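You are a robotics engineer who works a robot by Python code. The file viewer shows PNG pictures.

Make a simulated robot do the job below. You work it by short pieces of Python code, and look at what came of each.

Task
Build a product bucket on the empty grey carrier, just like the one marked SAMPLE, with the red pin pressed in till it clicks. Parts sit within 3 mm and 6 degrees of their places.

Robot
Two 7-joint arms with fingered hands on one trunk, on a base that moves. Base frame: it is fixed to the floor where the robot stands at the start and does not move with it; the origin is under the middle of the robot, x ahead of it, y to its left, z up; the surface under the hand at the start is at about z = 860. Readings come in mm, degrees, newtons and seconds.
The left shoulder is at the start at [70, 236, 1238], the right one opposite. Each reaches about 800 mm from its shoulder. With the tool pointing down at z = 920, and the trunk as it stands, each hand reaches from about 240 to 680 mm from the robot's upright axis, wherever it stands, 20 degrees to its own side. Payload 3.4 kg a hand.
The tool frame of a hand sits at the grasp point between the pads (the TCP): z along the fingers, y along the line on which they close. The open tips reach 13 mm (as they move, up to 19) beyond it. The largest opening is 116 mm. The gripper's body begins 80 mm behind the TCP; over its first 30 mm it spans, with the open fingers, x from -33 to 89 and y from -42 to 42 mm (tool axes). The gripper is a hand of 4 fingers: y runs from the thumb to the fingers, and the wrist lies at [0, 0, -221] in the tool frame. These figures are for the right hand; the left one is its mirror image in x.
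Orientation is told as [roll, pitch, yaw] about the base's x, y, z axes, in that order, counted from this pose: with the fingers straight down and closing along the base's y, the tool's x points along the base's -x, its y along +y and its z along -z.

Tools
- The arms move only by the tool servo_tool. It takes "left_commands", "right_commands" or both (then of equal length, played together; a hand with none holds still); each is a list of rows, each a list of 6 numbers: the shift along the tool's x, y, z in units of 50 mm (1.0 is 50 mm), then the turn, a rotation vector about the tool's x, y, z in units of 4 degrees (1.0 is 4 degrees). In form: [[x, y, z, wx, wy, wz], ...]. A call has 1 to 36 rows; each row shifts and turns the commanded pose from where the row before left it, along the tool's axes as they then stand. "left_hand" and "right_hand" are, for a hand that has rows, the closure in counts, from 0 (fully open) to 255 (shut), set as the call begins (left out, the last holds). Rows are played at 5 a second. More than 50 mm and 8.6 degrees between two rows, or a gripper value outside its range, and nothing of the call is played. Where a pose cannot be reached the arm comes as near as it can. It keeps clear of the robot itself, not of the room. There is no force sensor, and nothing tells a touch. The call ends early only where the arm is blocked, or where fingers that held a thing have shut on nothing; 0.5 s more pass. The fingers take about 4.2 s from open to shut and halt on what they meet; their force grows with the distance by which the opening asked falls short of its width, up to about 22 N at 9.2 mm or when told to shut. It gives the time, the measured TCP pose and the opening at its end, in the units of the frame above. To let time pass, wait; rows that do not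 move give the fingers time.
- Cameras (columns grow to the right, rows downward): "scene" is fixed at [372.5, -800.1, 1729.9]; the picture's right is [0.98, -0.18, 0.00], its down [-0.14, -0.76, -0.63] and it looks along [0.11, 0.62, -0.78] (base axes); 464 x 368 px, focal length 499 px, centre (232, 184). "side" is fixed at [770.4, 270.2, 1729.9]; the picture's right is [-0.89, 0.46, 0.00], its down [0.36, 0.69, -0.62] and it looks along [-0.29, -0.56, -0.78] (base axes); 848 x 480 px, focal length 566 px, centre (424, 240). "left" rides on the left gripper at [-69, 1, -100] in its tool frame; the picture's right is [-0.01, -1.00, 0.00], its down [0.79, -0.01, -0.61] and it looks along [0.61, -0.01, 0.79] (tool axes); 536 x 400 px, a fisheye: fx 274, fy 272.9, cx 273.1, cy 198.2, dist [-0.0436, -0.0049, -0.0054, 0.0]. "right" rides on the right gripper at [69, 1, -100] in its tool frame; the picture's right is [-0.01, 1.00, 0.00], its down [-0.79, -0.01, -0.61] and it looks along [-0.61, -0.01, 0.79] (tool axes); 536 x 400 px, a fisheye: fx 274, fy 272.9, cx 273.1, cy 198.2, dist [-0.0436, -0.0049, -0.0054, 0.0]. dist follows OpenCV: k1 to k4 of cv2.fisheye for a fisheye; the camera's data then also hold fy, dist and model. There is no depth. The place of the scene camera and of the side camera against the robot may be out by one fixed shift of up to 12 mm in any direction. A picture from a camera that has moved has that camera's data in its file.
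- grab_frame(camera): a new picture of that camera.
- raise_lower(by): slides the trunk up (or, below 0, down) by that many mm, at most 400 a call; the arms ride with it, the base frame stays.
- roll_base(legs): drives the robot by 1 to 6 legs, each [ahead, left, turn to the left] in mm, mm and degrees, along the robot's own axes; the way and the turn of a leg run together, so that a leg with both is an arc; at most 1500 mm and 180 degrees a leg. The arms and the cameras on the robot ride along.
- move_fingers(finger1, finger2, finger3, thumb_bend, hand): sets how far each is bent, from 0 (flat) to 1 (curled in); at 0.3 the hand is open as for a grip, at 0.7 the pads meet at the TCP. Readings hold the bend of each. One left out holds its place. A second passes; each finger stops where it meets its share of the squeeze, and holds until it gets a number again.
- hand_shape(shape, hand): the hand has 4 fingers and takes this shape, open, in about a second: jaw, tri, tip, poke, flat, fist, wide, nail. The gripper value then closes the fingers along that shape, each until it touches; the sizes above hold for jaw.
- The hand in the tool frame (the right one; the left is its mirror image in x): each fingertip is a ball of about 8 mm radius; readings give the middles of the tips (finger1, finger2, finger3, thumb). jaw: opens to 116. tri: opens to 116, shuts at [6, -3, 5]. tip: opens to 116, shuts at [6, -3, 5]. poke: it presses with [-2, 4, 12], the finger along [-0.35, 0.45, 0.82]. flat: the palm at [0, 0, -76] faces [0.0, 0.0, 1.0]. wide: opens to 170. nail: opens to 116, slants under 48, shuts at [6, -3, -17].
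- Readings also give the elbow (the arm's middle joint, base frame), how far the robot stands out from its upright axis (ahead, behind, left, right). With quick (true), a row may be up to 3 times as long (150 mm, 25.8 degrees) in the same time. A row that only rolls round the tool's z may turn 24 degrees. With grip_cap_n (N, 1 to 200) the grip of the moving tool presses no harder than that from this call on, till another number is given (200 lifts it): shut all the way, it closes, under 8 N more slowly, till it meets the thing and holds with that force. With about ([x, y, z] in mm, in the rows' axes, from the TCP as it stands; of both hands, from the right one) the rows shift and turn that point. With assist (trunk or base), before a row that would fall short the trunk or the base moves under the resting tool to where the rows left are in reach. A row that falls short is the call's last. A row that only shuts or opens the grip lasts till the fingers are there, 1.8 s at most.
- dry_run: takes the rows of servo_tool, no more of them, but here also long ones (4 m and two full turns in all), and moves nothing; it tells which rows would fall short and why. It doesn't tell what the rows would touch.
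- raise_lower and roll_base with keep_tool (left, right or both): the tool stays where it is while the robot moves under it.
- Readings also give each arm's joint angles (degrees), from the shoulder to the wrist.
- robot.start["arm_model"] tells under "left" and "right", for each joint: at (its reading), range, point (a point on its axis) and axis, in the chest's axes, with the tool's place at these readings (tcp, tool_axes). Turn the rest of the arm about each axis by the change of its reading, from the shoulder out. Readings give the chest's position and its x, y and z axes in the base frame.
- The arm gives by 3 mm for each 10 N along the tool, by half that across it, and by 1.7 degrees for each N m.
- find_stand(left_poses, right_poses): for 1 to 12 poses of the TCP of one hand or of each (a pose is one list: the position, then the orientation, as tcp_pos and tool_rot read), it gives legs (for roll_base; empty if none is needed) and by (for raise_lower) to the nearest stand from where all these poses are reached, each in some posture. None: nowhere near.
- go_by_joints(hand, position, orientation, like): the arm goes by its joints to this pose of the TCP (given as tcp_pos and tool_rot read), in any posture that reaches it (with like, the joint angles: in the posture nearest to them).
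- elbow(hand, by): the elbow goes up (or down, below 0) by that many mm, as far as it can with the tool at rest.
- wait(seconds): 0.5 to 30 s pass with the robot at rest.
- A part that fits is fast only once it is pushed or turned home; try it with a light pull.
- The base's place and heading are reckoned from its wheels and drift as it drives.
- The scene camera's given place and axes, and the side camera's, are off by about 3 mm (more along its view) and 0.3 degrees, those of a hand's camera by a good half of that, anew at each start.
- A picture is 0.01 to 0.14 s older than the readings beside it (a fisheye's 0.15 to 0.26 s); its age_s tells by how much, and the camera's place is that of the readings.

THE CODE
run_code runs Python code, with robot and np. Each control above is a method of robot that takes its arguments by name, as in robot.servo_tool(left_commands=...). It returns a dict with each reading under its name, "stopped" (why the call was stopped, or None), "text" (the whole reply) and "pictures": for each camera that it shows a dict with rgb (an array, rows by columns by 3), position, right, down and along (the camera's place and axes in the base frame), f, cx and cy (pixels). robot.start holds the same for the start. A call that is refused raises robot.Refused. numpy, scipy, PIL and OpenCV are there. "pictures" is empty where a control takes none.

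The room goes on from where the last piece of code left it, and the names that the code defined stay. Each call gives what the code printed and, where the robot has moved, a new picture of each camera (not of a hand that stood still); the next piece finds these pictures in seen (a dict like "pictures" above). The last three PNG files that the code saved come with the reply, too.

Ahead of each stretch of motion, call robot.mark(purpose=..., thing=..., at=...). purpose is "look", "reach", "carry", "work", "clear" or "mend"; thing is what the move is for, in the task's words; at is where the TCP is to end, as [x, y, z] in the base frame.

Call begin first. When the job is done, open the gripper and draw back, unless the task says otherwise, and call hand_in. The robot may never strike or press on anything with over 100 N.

Request:
begin()

```text
The code runs in /workdir/runs/start0.
time_s: 0.0
left_tcp_pos: [411.5, -16.2, 1124.4]
left_tool_rot: [0.2, 0.0, 0.0]
left_grip_width: 115.8
left_shape: jaw
left_bend: [0.3, 0.3, 0.3, 0.3]
left_fingertips: [[-18.9, 65.5, 5.0], [19.0, 65.8, 5.2], [18.4, -65.8, 4.6], [-19.1, -65.7, 5.1]]
left_joint angles: [96.2, 13.8, -77.6, 94.5, -82.8, 103.2, -7.9]
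left_elbow: [340.5, 275.2, 1272.8]
right_tcp_pos: [341.8, -446.2, 1190.9]
right_tool_rot: [0.2, 0.0, 0.0]
right_grip_width: 116.0
right_shape: jaw
right_bend: [0.3, 0.3, 0.3, 0.3]
right_fingertips: [[19.0, 65.7, 5.4], [-17.9, 65.6, 5.2], [-19.4, -65.3, 4.8], [18.3, -65.5, 5.2]]
right_joint angles: [40.2, 97.2, -11.5, 109.0, 105.8, -115.0, -70.7]
right_elbow: [74.5, -506.7, 1276.2]
trunk travel left (down, up): [-744.0, 196.0]
robot x, y, heading: [-0.2, -1.6, -0.1]
stands out: [507.0, 263.0, 333.0, 573.0]
chest position: [2.3, -1.6, 1238.0]
chest axes: [[1.0, 0.0, -0.0022], [0.0, 1.0, 0.0016], [0.0022, -0.0016, 1.0]]
at 0 s; pictures: scene, right, left, side
```

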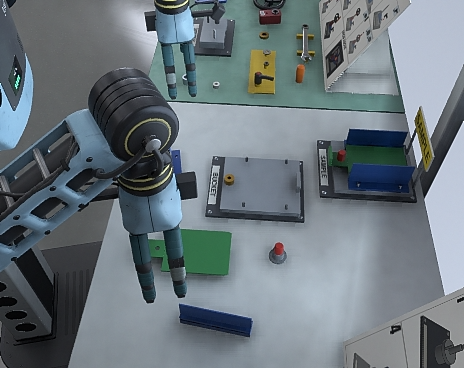

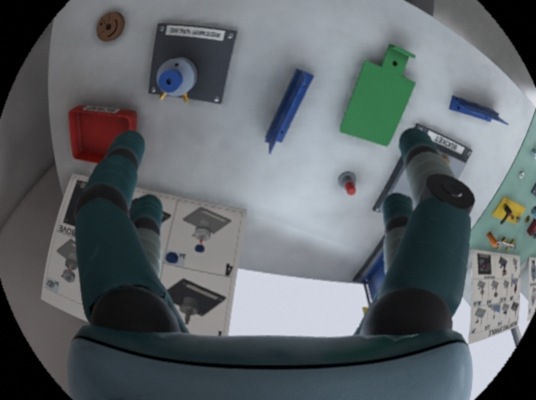

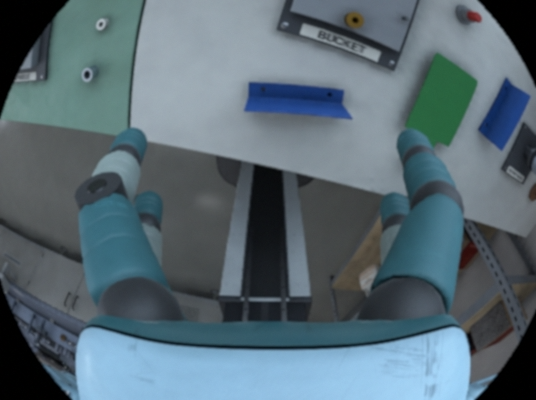

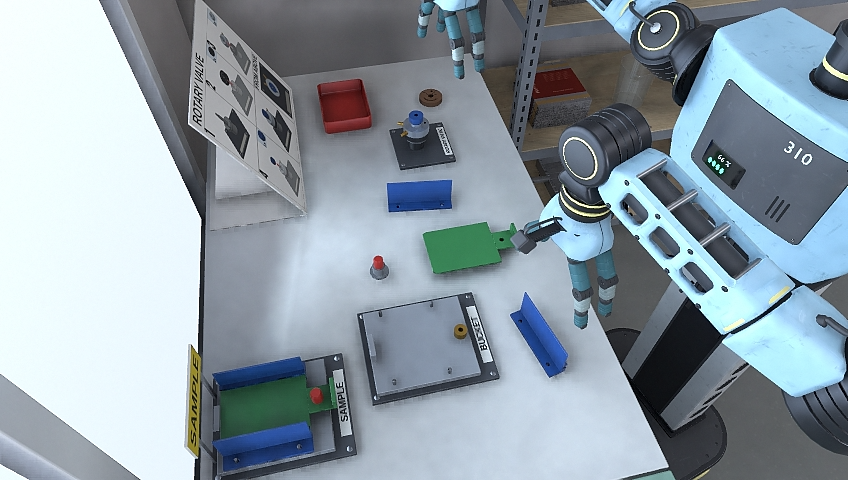

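```python
import cv2, os
from PIL import Image
print(robot.start.keys())
P=robot.start['pictures']
for k,v in P.items():
    print(k,{a:(b if a!='rgb' else b.shape) for a,b in v.items()})
def crop(img,x0,y0,x1,y1,s,name,grid=0):
    c=img[y0:y1,x0:x1]
    c=cv2.resize(c,None,fx=s,fy=s,interpolation=cv2.INTER_CUBIC)
    Image.fromarray(c).save(name)
crop(P['side']['rgb'],180,330,380,480,6,'a.png')
crop(P['side']['rgb'],340,270,590,420,5,'b.png')
crop(P['scene']['rgb'],300,100,450,220,7,'c.png')
print(robot.start['arm_model'])
```

```text
dict_keys(['stopped', 'text', 'time_s', 'left_tcp_pos', 'left_tool_rot', 'left_grip_width', 'left_shape', 'left_bend', 'left_fingertips', 'left_joint angles', 'left_elbow', 'right_tcp_pos', 'right_tool_rot', 'right_grip_width', 'right_shape', 'right_bend', 'right_fingertips', 'right_joint angles', 'right_elbow', 'trunk travel left (down, up)', 'robot x, y, heading', 'stands out', 'chest position', 'chest axes', 'pictures', 'arm_model'])
scene {'position': array([ 372.5, -800.1, 1729.9]), 'right': array([ 0.9836, -0.1806,  0.    ]), 'down': array([-0.1404, -0.7648, -0.6288]), 'along': array([ 0.1136,  0.6184, -0.7776]), 'f': 498.8, 'cx': 232.0, 'cy': 184.0, 'age_s': 0.045, 'rgb': (368, 464, 3)}
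right {'position': array([ 273.8, -446.8, 1290.1]), 'right': array([9.1e-03, 1.0e+00, 1.0e-04]), 'down': array([ 0.795 , -0.0073,  0.6065]), 'along': array([ 0.6065, -0.0055, -0.7951]), 'f': 274.0, 'cx': 273.1, 'cy': 198.2, 'fy': 272.9, 'dist': array([-0.0436, -0.0049, -0.0054,  0.    ]), 'model': 'fisheye', 'age_s': 0.207, 'rgb': (400, 536, 3)}
left {'position': array([ 477.9,  -13.6, 1223.5]), 'right': array([ 0.0092, -1.    , -0.0018]), 'down': array([-0.7942, -0.0084,  0.6075]), 'along': array([-0.6075, -0.0041, -0.7942]), 'f': 274.0, 'cx': 273.1, 'cy': 198.2, 'fy': 272.9, 'dist': array([-0.0436, -0.0049, -0.0054,  0.    ]), 'model': 'fisheye', 'age_s': 0.216, 'rgb': (400, 536, 3)}
side {'position': array([ 770.4,  270.2, 1729.9]), 'right': array([-0.8893,  0.4573,  0.    ]), 'down': array([ 0.3573,  0.6948, -0.6242]), 'along': array([-0.2854, -0.5551, -0.7813]), 'f': 565.7, 'cx': 424.0, 'cy': 240.0, 'age_s': 0.035, 'rgb': (480, 848, 3)}
{'left': {'at': [96.23, 13.8, -77.62, 94.46, -82.8, 103.23, -7.87], 'range': [[-66.0, 170.0], [-23.0, 147.0], [-147.0, 147.0], [2.0, 144.0], [-164.0, 164.0], [-115.0, 115.0], [-172.0, 172.0]], 'point': [[67.3, 171.2, 0.0], [67.3, 238.1, -0.1], [146.4, 257.7, 8.6], [337.2, 276.2, 36.0], [378.1, 187.3, 62.1], [405.4, -11.6, 109.8], [405.6, -11.7, 54.8]], 'axis': [[0.0, -1.0, 0.0016], [-0.1107, 0.0016, 0.9939], [-0.9652, -0.2387, -0.1071], [0.1589, -0.2097, -0.9648], [-0.1322, 0.9639, -0.2313], [0.9906, 0.1367, 0.0035], [-0.0038, 0.002, 1.0]], 'slides': [False, False, False, False, False, False, False], 'tcp': [406.2, -12.1, -111.6], 'tool_axes': [[-1.0, 0.0002, -0.0038], [0.0002, 1.0, -0.002], [0.0038, -0.002, -1.0]]}, 'right': {'at': [40.2, 97.15, -11.53, 109.0, 105.75, -115.02, -70.7], 'range': [[-66.0, 170.0], [-23.0, 147.0], [-147.0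, 147.0], [2.0, 144.0], [-164.0, 164.0], [-115.0, 115.0], [-172.0, 172.0]], 'point': [[67.3, -167.2, 0.5], [67.3, -234.1, 0.6], [60.6, -315.5, 8.5], [70.3, -506.1, 40.9], [159.2, -504.1, 89.3], [335.4, -442.1, 177.1], [335.6, -442.2, 122.1]], 'axis': [[0.0, -1.0, 0.0016], [-0.7623, -0.001, -0.6472], [-0.0806, -0.9921, 0.0965], [-0.4769, 0.1234, 0.8703], [0.8538, 0.3002, 0.4253], [0.3304, -0.9438, 0.0029], [0.0033, -0.002, -1.0]], 'slides': [False, False, False, False, False, False, False], 'tcp': [336.2, -442.5, -44.3], 'tool_axes': [[-1.0, 0.0001, -0.0033], [0.0001, 1.0, -0.002], [0.0033, -0.002, -1.0]]}}
at 0 s; pictures: a.png, b.png, c.png
```

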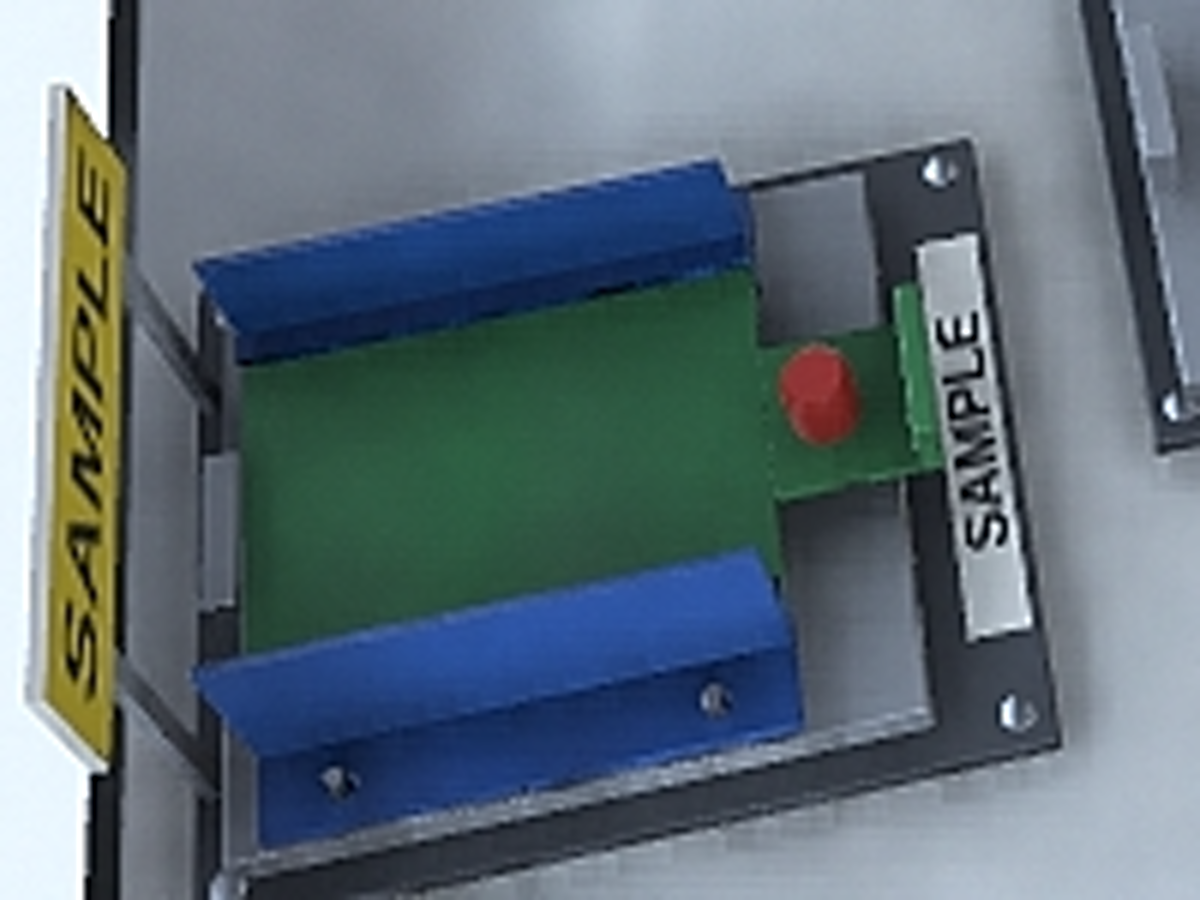

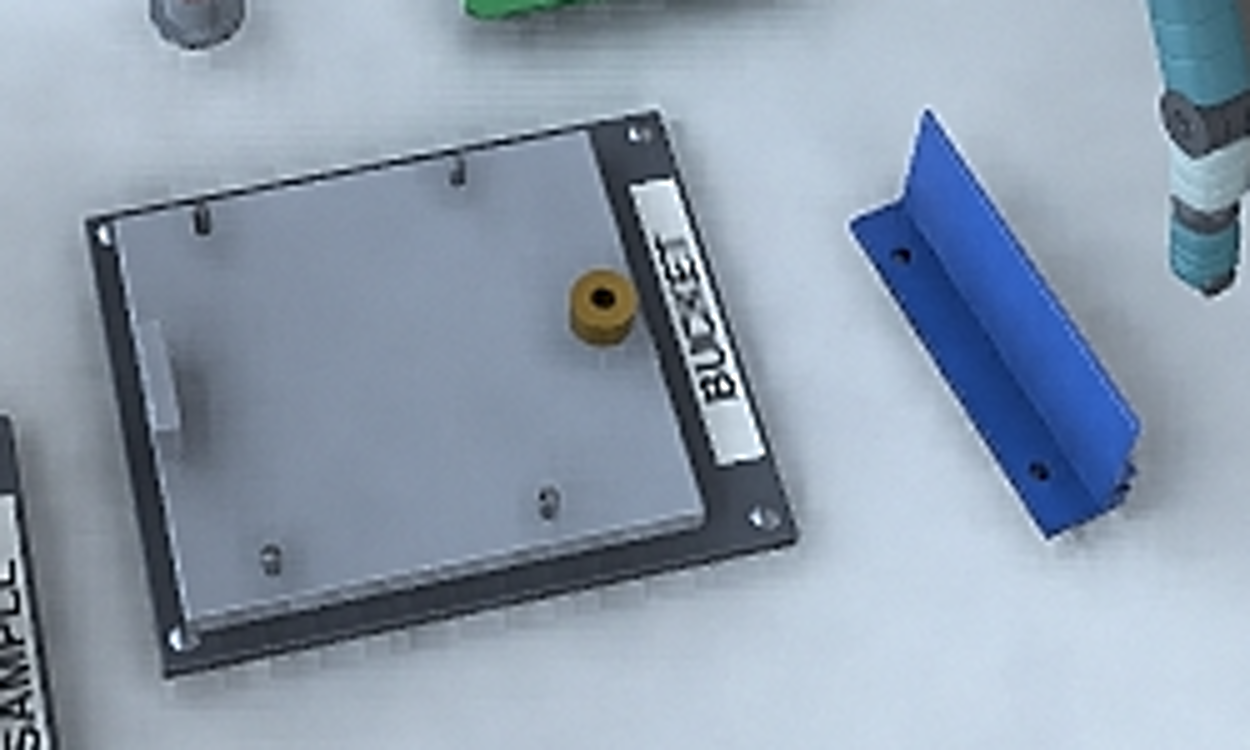

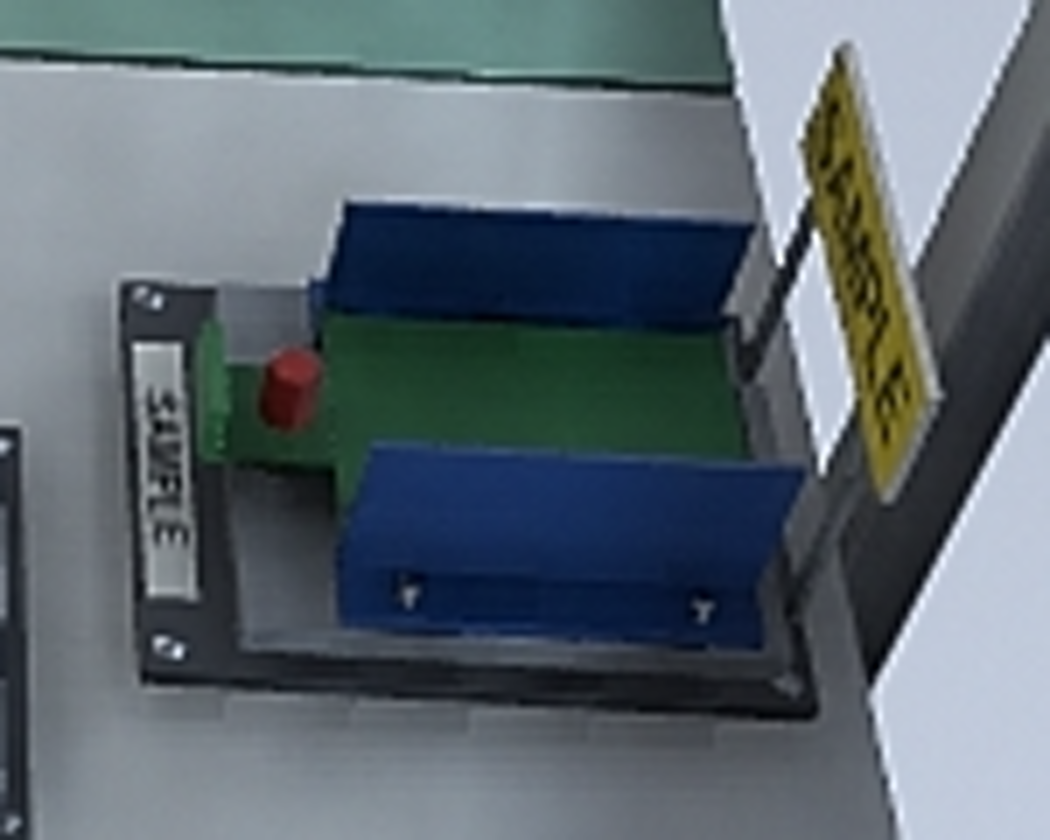

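```python
crop(P['side']['rgb'],360,165,540,295,7,'a.png')
crop(P['right']['rgb'],250,30,520,220,5,'b.png')
crop(P['left']['rgb'],230,0,536,160,4,'c.png')
```

```text
at 0 s; pictures: a.png, b.png, c.png
```

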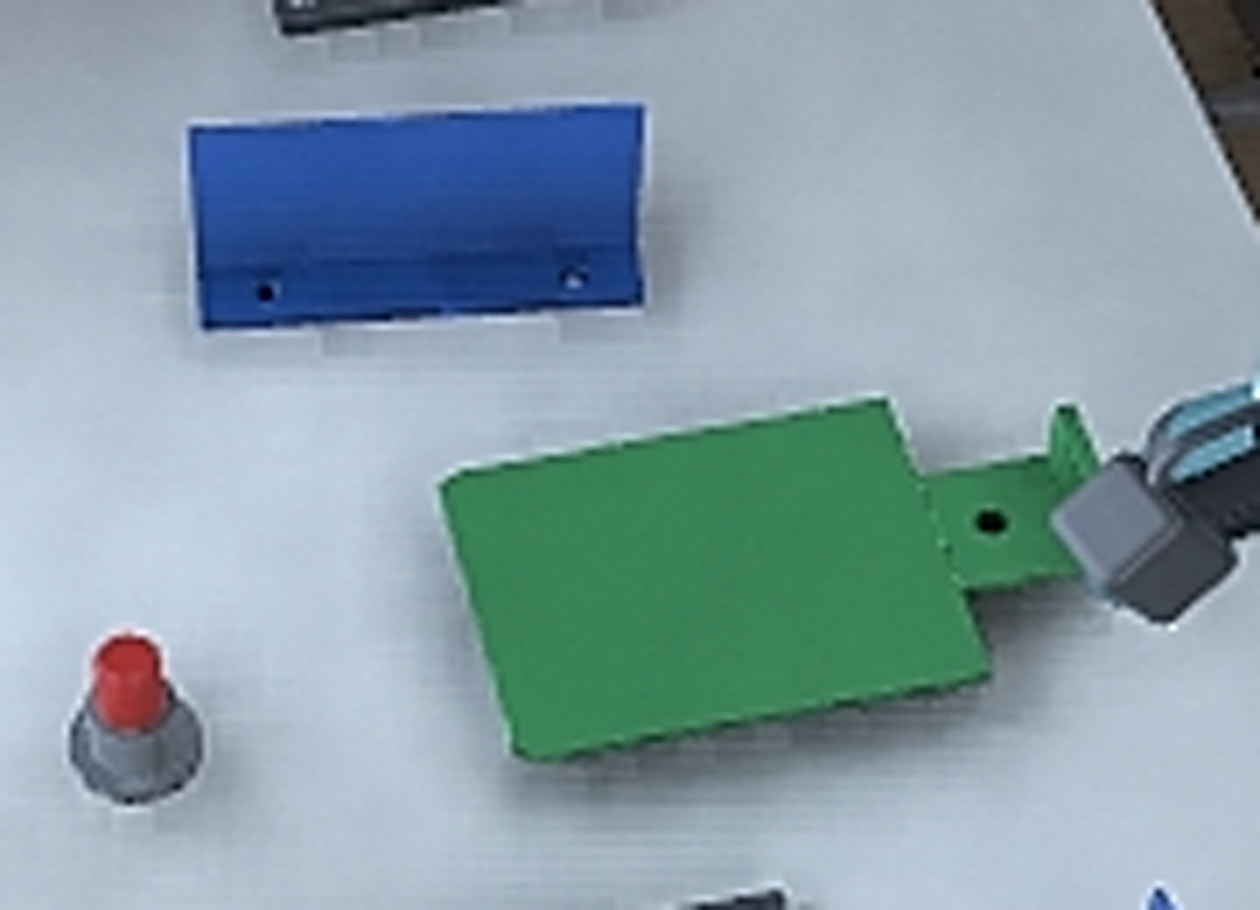

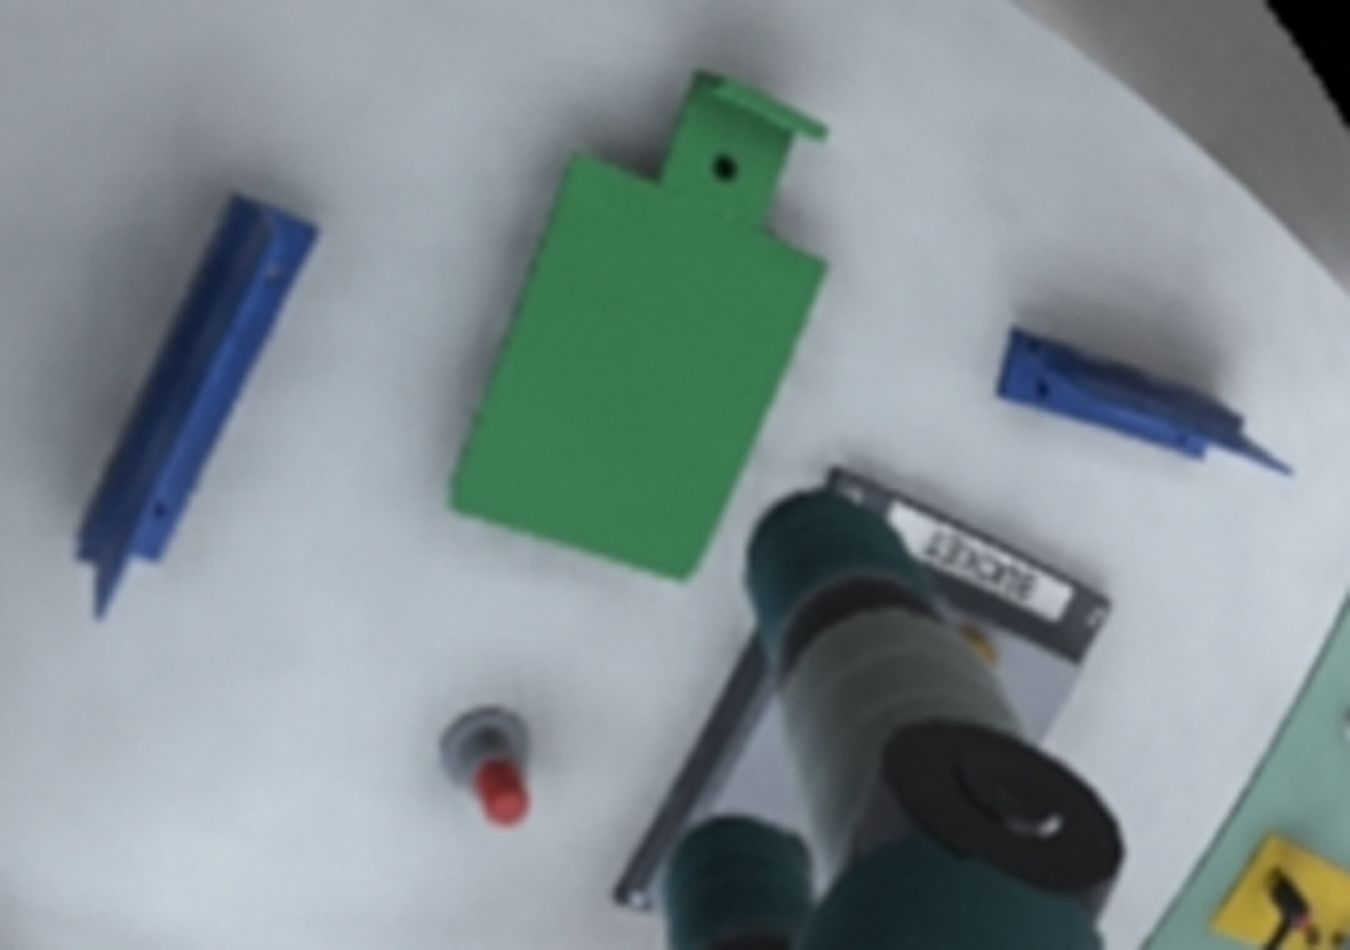

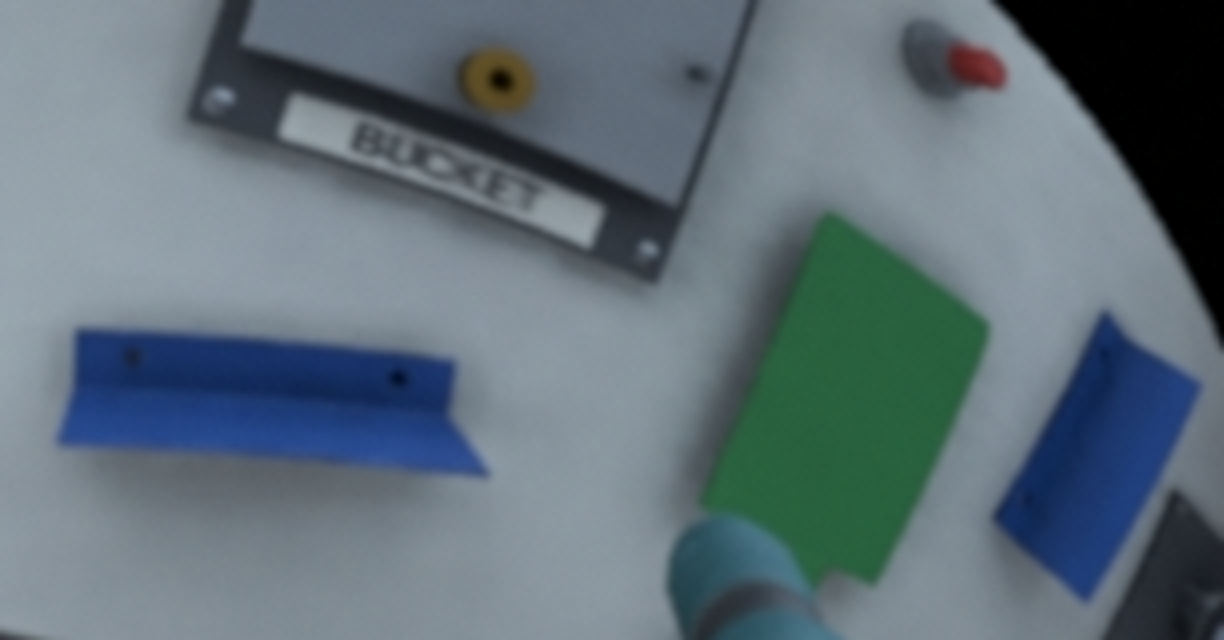

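```python
def avg(cam,n=12):
    fs=[]
    for i in range(n):
        r=robot.grab_frame(camera=cam)
        p=r['pictures'][cam]
        fs.append(p['rgb'].astype(np.float32))
    p=dict(p); p['rgb']=np.clip(np.mean(fs,0)+.5,0,255).astype(np.uint8); p['sd']=np.std(fs,0).mean()
    return p
A0={c:avg(c) for c in ['scene','side','left','right']}
print({c:A0[c]['sd'] for c in A0})
crop(A0['scene']['rgb'],140,140,320,345,6,'a.png')
crop(A0['side']['rgb'],490,280,590,390,10,'b.png')
crop(A0['side']['rgb'],375,165,465,225,12,'c.png')
for c in A0: print(A0[c]['position'],A0[c]['along'])
```

```text
{'scene': np.float32(0.73472774), 'side': np.float32(0.82971054), 'left': np.float32(6.245287), 'right': np.float32(5.1142516)}
[ 372.5 -800.1 1729.9] [ 0.1136  0.6184 -0.7776]
[ 770.4  270.2 1729.9] [-0.2854 -0.5551 -0.7813]
[ 477.9  -13.6 1223.5] [-0.6075 -0.0041 -0.7942]
[ 273.8 -446.8 1290.1] [ 0.6065 -0.0055 -0.7951]
at 0 s; pictures: a.png, b.png, c.png
```

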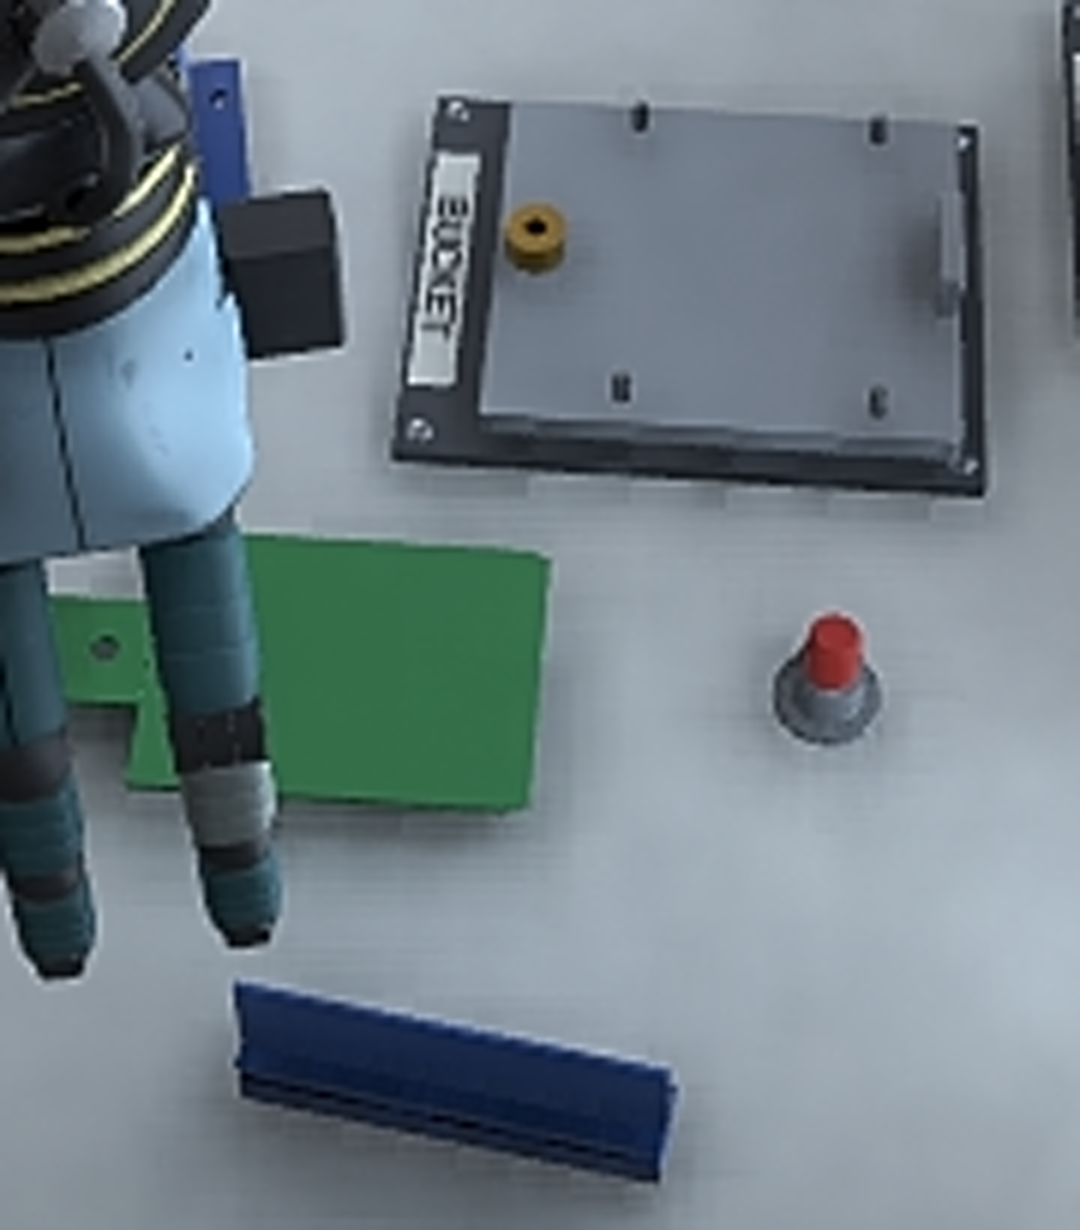

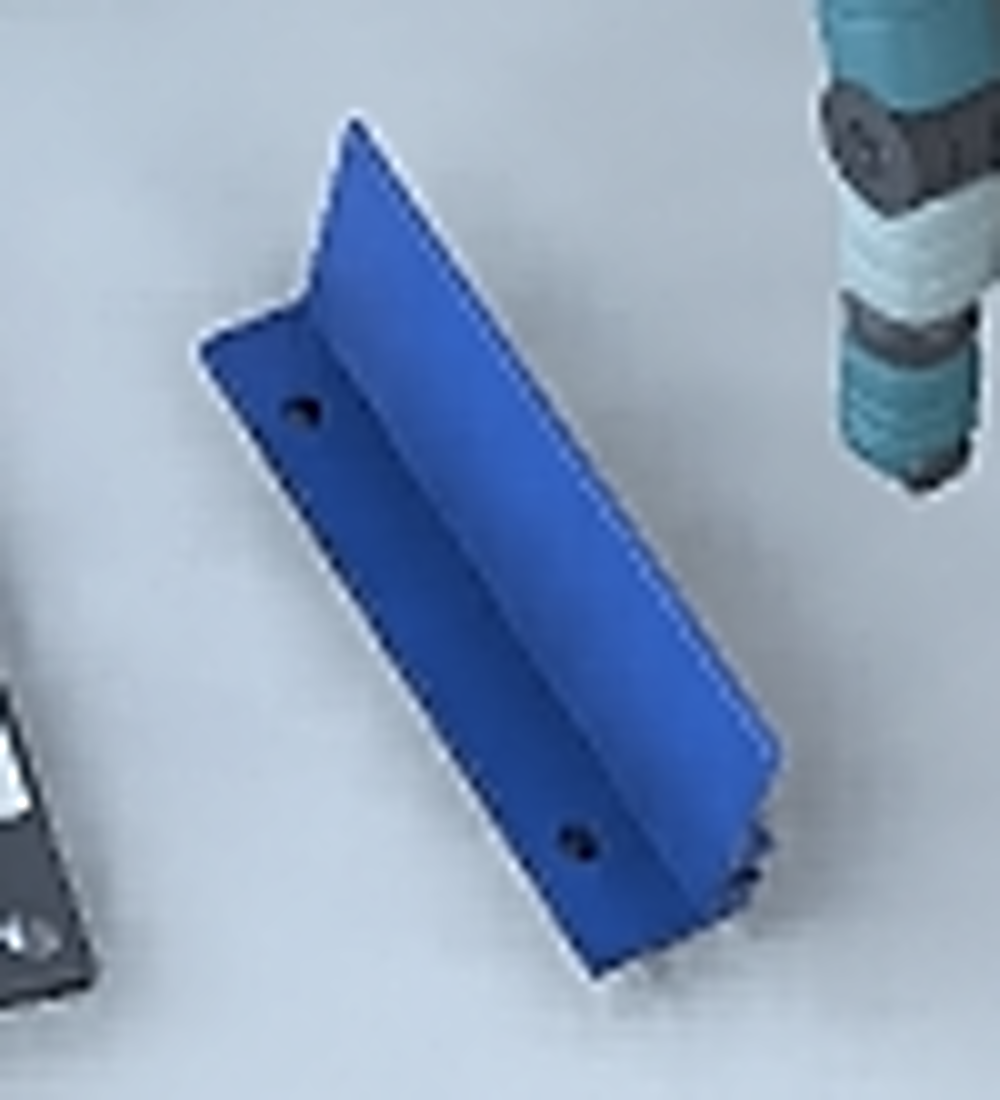

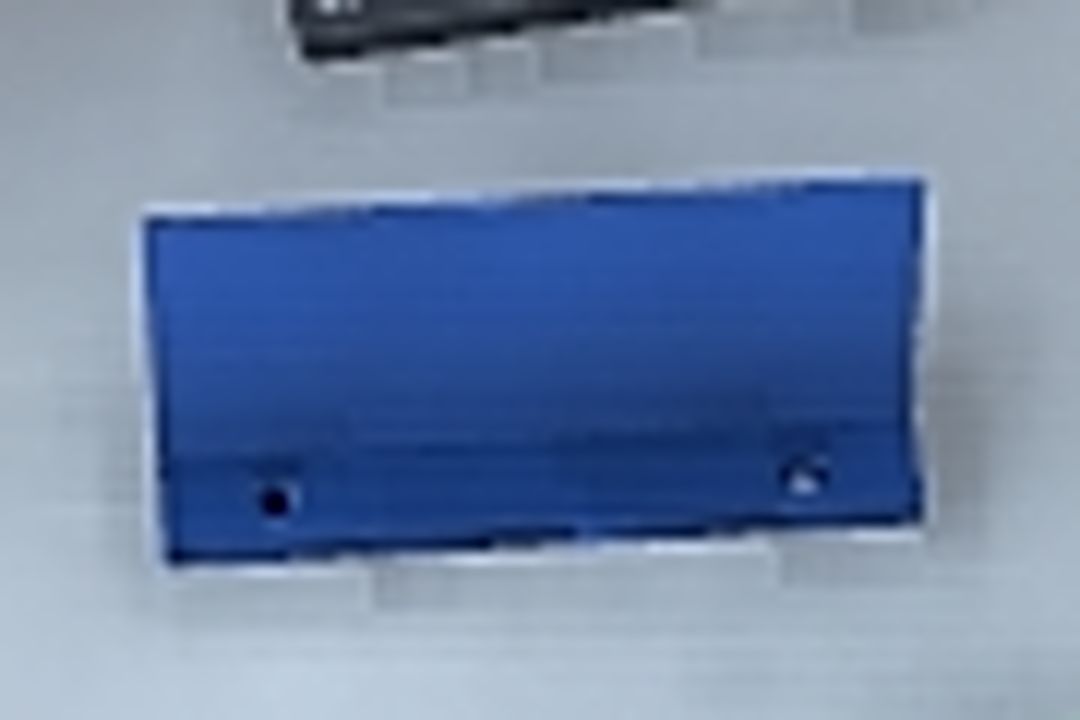

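```python
from scipy.spatial.transform import Rotation as Rot
from scipy.optimize import least_squares
np.set_printoptions(precision=2,suppress=True,linewidth=150)
def camR(c):
    R=np.array([c['right'],c['down'],c['along']],float)
    u,s,vt=np.linalg.svd(R); return u@vt
def proj(c,X):
    X=np.atleast_2d(np.asarray(X,float)); p=(X-c['position'])@camR(c).T
    if c.get('model')=='fisheye':
        r=np.hypot(p[:,0],p[:,1]); th=np.arctan2(r,p[:,2]); k=c['dist']
        td=th*(1+k[0]*th**2+k[1]*th**4+k[2]*th**6+k[3]*th**8)
        s=td/np.maximum(r,1e-9)
        return np.c_[c['cx']+c['f']*p[:,0]*s,c['cy']+c['fy']*p[:,1]*s]
    return np.c_[c['cx']+c['f']*p[:,0]/p[:,2],c['cy']+c['f']*p[:,1]/p[:,2]]
def ray(c,uv):
    u,v=uv
    if c.get('model')=='fisheye':
        a=(u-c['cx'])/c['f']; b=(v-c['cy'])/c['fy']; td=np.hypot(a,b); k=c['dist']; th=td
        for i in range(30):
            th=th-(th*(1+k[0]*th**2+k[1]*th**4+k[2]*th**6)-td)/(1+3*k[0]*th**2+5*k[1]*th**4+7*k[2]*th**6)
        d=np.array([a/td*np.sin(th),b/td*np.sin(th),np.cos(th)])
    else:
        d=np.array([(u-c['cx'])/c['f'],(v-c['cy'])/c['f'],1.]); d/=np.linalg.norm(d)
    return camR(c).T@d
def onz(c,uv,z):
    d=ray(c,uv); return c['position']+d*(z-c['position'][2])/d[2]
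def tri(obs):
    A=np.zeros((3,3));b=np.zeros(3)
    for c,uv in obs:
        d=ray(c,uv);M=np.eye(3)-np.outer(d,d);A+=M;b+=M@c['position']
    X=np.linalg.solve(A,b)
    return X,[float(np.round(np.linalg.norm(np.cross(X-c['position'],ray(c,uv))),1)) for c,uv in obs]
# pixel convention: index coordinates (pixel centre = integer)
def view(c,x0,y0,x1,y1,s,name,step=10,pts=None,lines=None,gamma=1.0,gain=1.0):
    img=c['rgb'] if isinstance(c,dict) else c
    im=img[y0:y1,x0:x1].astype(np.float32)/255
    im=np.clip(im*gain,0,1)**gamma
    im=cv2.resize(im,None,fx=s,fy=s,interpolation=cv2.INTER_CUBIC)
    im=np.ascontiguousarray(np.clip(im*255,0,255).astype(np.uint8))
    T=lambda p:(int(round(((p[0]-x0+.5)*s-.5)*16)),int(round(((p[1]-y0+.5)*s-.5)*16)))
    if step:
        for x in range((x0//step+1)*step,x1,step):
            X=int((x-x0+.5)*s); cv2.line(im,(X,0),(X,8),(255,255,0),1); cv2.putText(im,str(x),(X-12,20),0,.4,(255,255,0),1)
        for y in range((y0//step+1)*step,y1,step):
            Y=int((y-y0+.5)*s); cv2.line(im,(0,Y),(8,Y),(255,255,0),1); cv2.putText(im,str(y),(10,Y+4),0,.4,(255,255,0),1)
    if lines is not None:
        for L in lines:
            col=(255,255,0)
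            if isinstance(L,tuple): L,col=L
            L=np.asarray(L,float)
            Q=np.vstack([np.linspace(L[i],L[i+1],8) for i in range(len(L)-1)])
            q=proj(c,Q)
            cv2.polylines(im,[np.array([T(p) for p in q],np.int32)],False,col,1,cv2.LINE_AA,4)
    if pts is not None:
        for p in np.atleast_2d(pts):
            if len(p)==3: p=proj(c,p)[0]
            cv2.circle(im,T(p),40,(255,0,255),1,cv2.LINE_AA,4)
    if name: Image.fromarray(im).save(name)
    return im
def Z(x0,y0,s): return lambda X,Y:np.array([x0+(X+.5)/s-.5,y0+(Y+.5)/s-.5])
view(A0['side'],350,285,510,410,8,'a.png')
view(A0['scene'],200,150,312,228,11,'b.png')
view(A0['left'],235,0,425,125,7,'c.png')
```

```text
at 0 s; pictures: a.png, b.png, c.png
```

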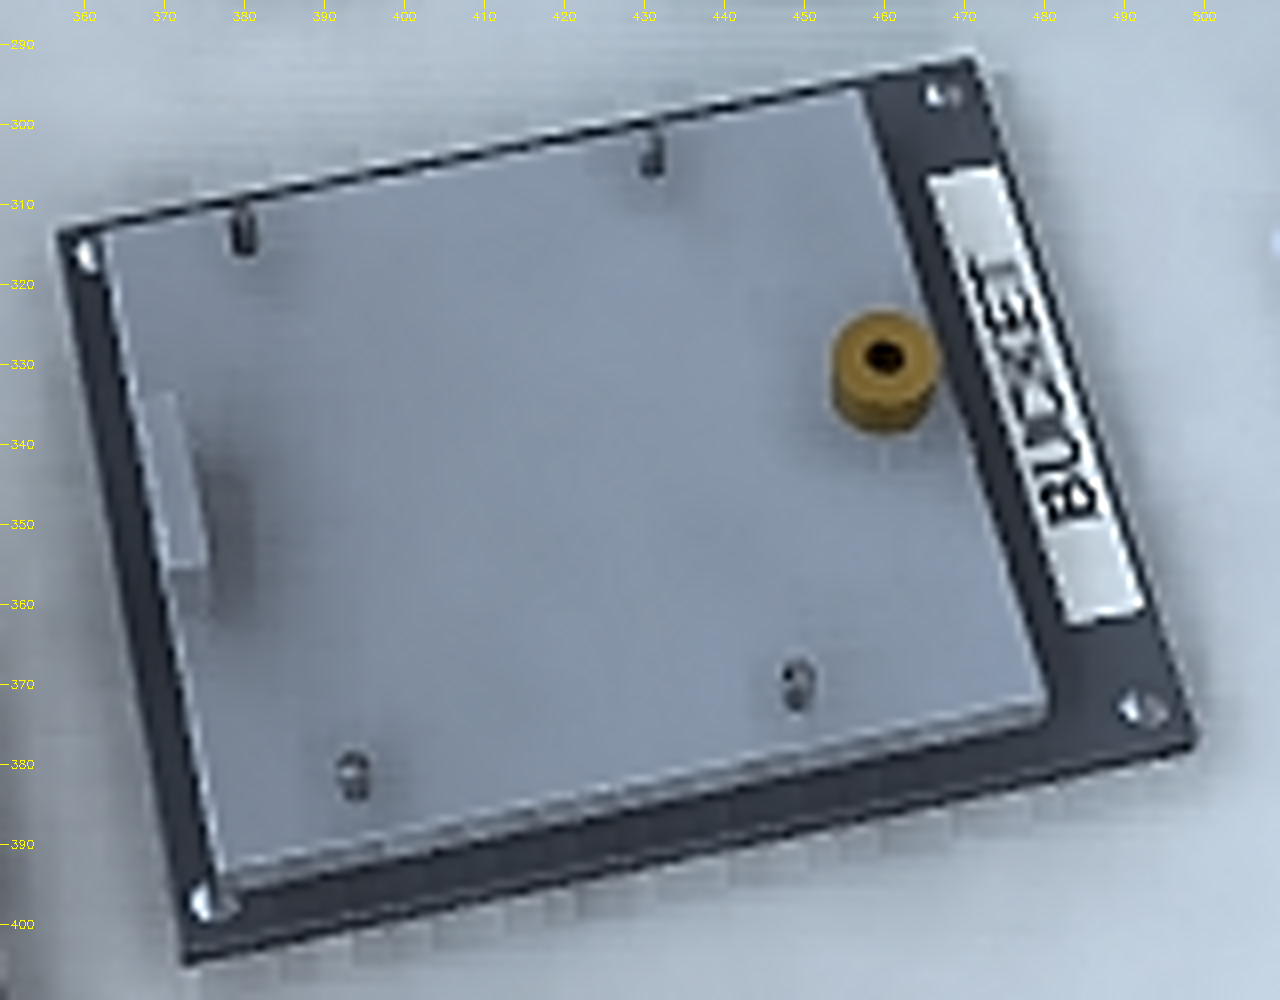

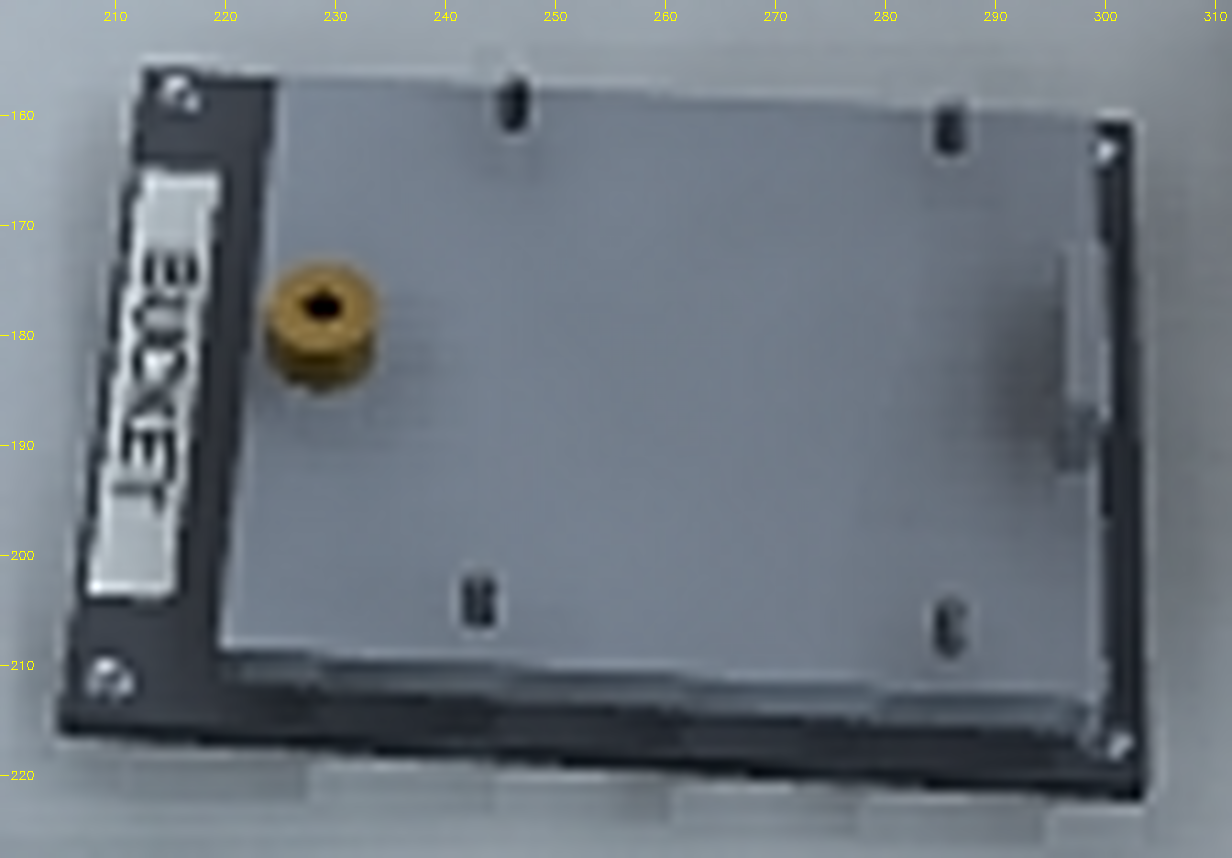

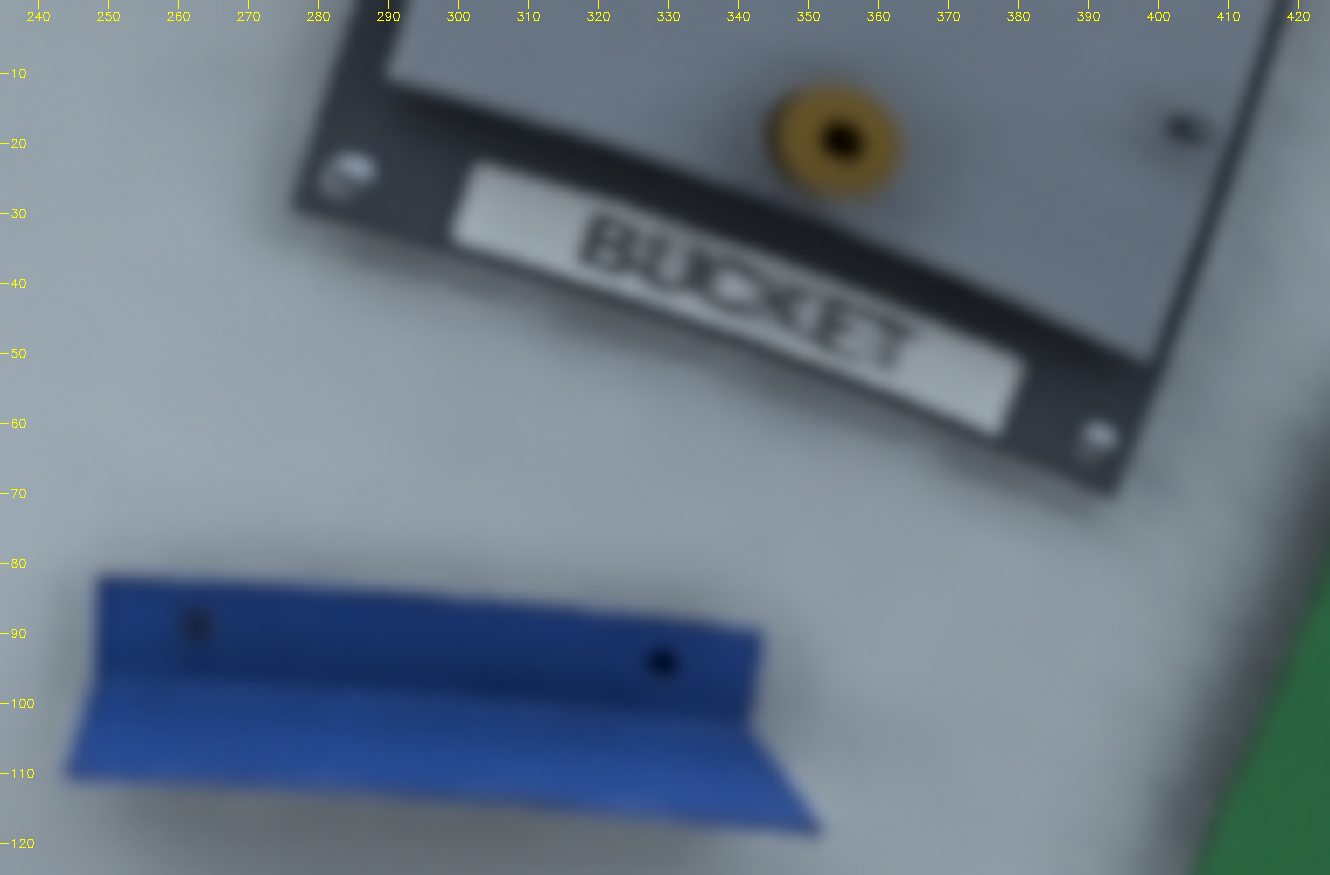

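```python
S,C,Lc,Rc=A0['side'],A0['scene'],A0['left'],A0['right']
for c in (S,C): c['cx']-=.5; c['cy']-=.5
zs=Z(350,285,8); zc=Z(200,150,11); zl=Z(235,0,7)
zs2=Z(360,165,7); zr=Z(250,30,5); zl2=Z(230,0,4); zc2=Z(140,140,6); zs3=Z(490,280,10); zs4=Z(375,165,12)
zs5=Z(180,330,6); zc5=Z(300,100,7)
F={
'boss':dict(S=zs(885,357),C=zc(323,305),L=zl(842,140)),
'gr_nl':dict(S=zs(1045,695),C=zc(277,77),L=zl(385,78),R=zr(1080,665)),
'gr_nr':dict(S=zs(860,90),C=zc(220,648),L=zl(1149,366)),
'gr_fl':dict(S=zs(218,868),C=zc(1098,118)),
'gr_fr':dict(S=zs(105,236),C=zc(1103,697)),
'lab1':dict(S=zs(1068,625),C=zc(220,174),L=zl(474,160),R=zr(1073,592)),
'lab2':dict(S=zs(1143,607),C=zc(144,171),L=zl(450,240),R=zr(1058,622)),
'lab3':dict(S=zs(998,166),C=zc(88,594),L=zl(1001,437)),
'lab4':dict(S=zs(927,178),C=zc(172,597),L=zl(1026,362)),
'd_nl':dict(S=zs(798,675),C=zc(514,90)),
'd_fl':dict(S=zs(353,767),C=zc(951,113)),
'd_nr':dict(S=zs(652,140),C=zc(479,585)),
'd_fr':dict(S=zs(243,215),C=zc(951,610)),
'wA_h1':dict(S=zs3(578,843),C=zc2(218,97),L=zl(197,626),R=zr(1184,439)),
'wA_h2':dict(S=zs3(302,411),L=zl(662,662),R=zr(1043,388)),
'wA_t1':dict(S=zs3(780,748),L=zl(62,779),R=zr(1293,473)),
'wA_t2':dict(S=zs3(355,116),L=zl(825,836)),
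'wA_f1':dict(S=zs3(594,972),L=zl(97,575),C=zc2(241,60),R=zr(1204,457)),
'wA_f2':dict(S=zs3(198,348),L=zl(764,631),R=zr(998,397)),
'wB_h1':dict(S=zs4(803,474),R=zr(275,270),L=zl2(1028,500)),
'wB_h2':dict(S=zs4(275,500),R=zr(160,511),L=zl2(1106,354)),
'wB_t1':dict(S=zs4(924,180),C=zc2(235,982),L=zl2(1088,603)),
'wB_t2':dict(S=zs4(143,217),C=zc2(674,1069),R=zr(99,620),L=zl2(1202,383)),
'wB_f1':dict(S=zs4(922,515),R=zr(320,231),L=zl2(993,519)),
'wB_f2':dict(S=zs4(166,555),R=zr(159,560),L=zl2(1107,310)),
'g_hole':dict(S=zs2(991,521),C=zc2(105,647),R=zr(724,167)),
'g_nr':dict(S=zs2(886,398),C=zc2(126,786),R=zr(574,151)),
'g_nl':dict(S=zs2(993,672),R=zr(829,265),L=zl2(700,503)),
'g_fr':dict(S=zs2(436,476),C=zc2(527,811),R=zr(445,507),L=zl2(993,322)),
'g_fl':dict(S=zs2(519,765),C=zc2(552,554),R=zr(690,584),L=zl2(826,207)),
'pin':dict(S=zs2(127,657),C=zc2(836,633),R=zr(506,803),L=zl2(990,70)),
's_pin':dict(S=zs5(815,378),C=zc5(294,371)),
's_t_nl':dict(S=zs5(757,548),C=zc5(345,203)),
's_t_fl':dict(S=zs5(193,671),C=zc5(755,224)),
's_t_nr':dict(S=zs5(719,159),C=zc5(373,443)),
's_t_fr':dict(S=zs5(192,264),C=zc5(809,468)),
's_g_nr':dict(S=zs5(757,350),C=zc5(335,464)),
's_gr_nl':dict(S=zs5(930,707),C=zc5(216,284)),
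's_gr_nr':dict(S=zs5(864,174),C=zc5(241,632)),
}
cams=dict(S=S,C=C,L=Lc,R=Rc)
for k,o in F.items():
    X,e=tri([(cams[c],uv) for c,uv in o.items()])
    s=''
    if 'S' in o and 'C' in o: s=str(tri([(S,o['S']),(C,o['C'])]))
    if 'L' in o and 'R' in o: s+=' LR'+str(tri([(Lc,o['L']),(Rc,o['R'])]))
    print(k,X,e,s)
```

```text
boss [ 494.25 -116.56  892.71] [8.7, 1.9, 7.6] (array([ 495.44, -121.57,  897.17]), [4.1, 4.1])
gr_nl [498.02 -40.48 877.77] [9.6, 2.0, 8.3, 1.2] (array([499.49, -46.51, 881.29]), [4.4, 4.4]) LR(array([498.11, -33.66, 871.56]), [2.1, 2.1])
gr_nr [ 461.04 -185.48  877.49] [8.4, 1.5, 7.3] (array([ 462.78, -189.7 ,  882.71]), [3.7, 3.7])
gr_fl [663.99 -88.61 882.54] [4.1, 4.1] (array([663.99, -88.61, 882.54]), [4.1, 4.1])
gr_fr [ 626.28 -231.05  882.85] [4.4, 4.4] (array([ 626.28, -231.05,  882.85]), [4.4, 4.4])
lab1 [479.31 -54.34 866.68] [12.6, 2.4, 5.4, 12.8] (array([484.37, -61.74, 871.05]), [4.0, 4.0]) LR(array([475.3 , -47.08, 862.7 ]), [6.0, 6.0])
lab2 [470.74 -54.11 871.5 ] [5.1, 5.6, 11.1, 9.9] (array([468.73, -58.15, 871.22]), [3.8, 3.8]) LR(array([473.26, -49.54, 868.52]), [9.7, 9.7])
lab3 [ 439.37 -159.95  866.91] [8.3, 1.8, 7.1] (array([ 441.01, -164.32,  871.47]), [4.0, 4.0])
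lab4 [ 455.53 -163.86  867.22] [8.5, 1.9, 7.3] (array([ 456.9 , -168.44,  872.17]), [3.9, 3.9])
d_nl [544.95 -68.56 892.54] [4.3, 4.3] (array([544.95, -68.56, 892.54]), [4.3, 4.3])
d_fl [632.09 -90.96 892.86] [5.0, 5.0] (array([632.09, -90.96, 892.86]), [5.0, 5.0])
d_nr [ 512.96 -192.51  894.36] [4.3, 4.3] (array([ 512.96, -192.51,  894.36]), [4.3, 4.3])
d_fr [ 599.8  -214.92  895.37] [4.6, 4.6] (array([ 599.8 , -214.92,  895.37]), [4.6, 4.6])
wA_h1 [388.82  -7.1  868.  ] [7.9, 3.2, 7.1, 1.1] (array([389.71, -12.35, 868.47]), [4.0, 4.0]) LR(array([387.89,  -0.84, 864.53]), [1.8, 1.8])
wA_h2 [384.23 -96.16 866.79] [8.8, 7.2, 2.8]  LR(array([382.01, -90.69, 861.31]), [1.0, 1.0])
wA_t1 [377.15  12.9  925.33] [7.5, 7.1, 3.1]  LR(array([374.68,  19.83, 919.1 ]), [1.5, 1.5])
wA_t2 [391.2  -97.29 970.49] [6.5, 6.5] 
wA_f1 [398.16  12.39 865.4 ] [8.3, 6.4, 1.5, 3.6] (array([400.42,   7.24, 866.83]), [3.5, 3.5]) LR(array([396.1 ,  19.08, 860.69]), [0.1, 0.1])
wA_f2 [ 392.1  -116.58  863.89] [8.9, 7.2, 2.5]  LR(array([ 389.92, -111.44,  858.95]), [1.3, 1.3])
wB_h1 [ 374.92 -401.74  864.43] [9.0, 4.4, 5.0]  LR(array([ 372.74, -398.  ,  861.95]), [0.1, 0.1])
wB_h2 [ 459.09 -437.41  864.22] [8.6, 3.5, 5.6]  LR(array([ 457.4 , -433.62,  862.01]), [1.4, 1.4])
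wB_t1 [ 352.62 -406.9   920.72] [7.7, 2.4, 6.4] (array([ 354.75, -409.27,  927.46]), [3.4, 3.4])
wB_t2 [ 471.81 -455.95  920.69] [9.4, 2.0, 2.5, 6.3] (array([ 473.88, -458.62,  929.08]), [3.4, 3.4]) LR(array([ 470.71, -453.78,  916.07]), [1.5, 1.5])
wB_f1 [ 360.6  -386.54  860.57] [8.9, 2.9, 6.5]  LR(array([ 358.84, -382.87,  856.8 ]), [1.3, 1.3])
wB_f2 [ 480.05 -437.64  859.94] [8.7, 3.7, 5.5]  LR(array([ 478.67, -433.86,  857.25]), [1.0, 1.0])
g_hole [ 323.57 -261.57  884.61] [5.5, 1.5, 4.0] (array([ 325.34, -262.81,  884.81]), [3.5, 3.5])
g_nr [ 325.65 -312.96  883.42] [5.7, 1.6, 4.5] (array([ 327.3 , -314.73,  883.48]), [3.5, 3.5])
g_nl [ 350.67 -213.84  878.77] [8.8, 2.6, 7.1]  LR(array([ 348.99, -209.02,  873.46]), [0.6, 0.6])
g_fr [ 450.69 -342.18  876.97] [9.7, 2.0, 3.0, 6.1] (array([ 452.11, -346.67,  883.6 ]), [4.2, 4.2]) LR(array([ 450.25, -338.35,  872.7 ]), [0.7, 0.7])
g_fl [ 475.37 -246.58  876.77] [8.9, 1.0, 2.5, 6.2] (array([ 477.15, -251.27,  881.75]), [3.7, 3.7]) LR(array([ 474.33, -242.42,  873.77]), [1.4, 1.4])
pin [ 557.92 -309.14  897.55] [10.0, 2.2, 1.9, 7.1] (array([ 559.37, -312.96,  905.51]), [4.2, 4.2]) LR(array([ 557.56, -306.04,  892.52]), [1.9, 1.9])
s_pin [ 749.6  -114.97  920.23] [5.1, 5.1] (array([ 749.6 , -114.97,  920.23]), [5.1, 5.1])
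s_t_nl [777.05 -69.57 945.03] [5.1, 5.1] (array([777.05, -69.57, 945.03]), [5.1, 5.1])
s_t_fl [ 902.09 -101.15  944.99] [5.4, 5.4] (array([ 902.09, -101.15,  944.99]), [5.4, 5.4])
s_t_nr [ 751.49 -168.91  946.1 ] [4.9, 4.9] (array([ 751.49, -168.91,  946.1 ]), [4.9, 4.9])
s_t_fr [ 876.92 -200.95  945.78] [5.6, 5.6] (array([ 876.92, -200.95,  945.78]), [5.6, 5.6])
s_g_nr [ 759.43 -138.35  900.21] [5.6, 5.6] (array([ 759.43, -138.35,  900.21]), [5.6, 5.6])
s_gr_nl [753.78 -39.77 881.77] [4.9, 4.9] (array([753.78, -39.77, 881.77]), [4.9, 4.9])
s_gr_nr [ 716.53 -183.42  880.69] [4.8, 4.8] (array([ 716.53, -183.42,  880.69]), [4.8, 4.8])
at 0 s; pictures: none, as the robot has not moved
```

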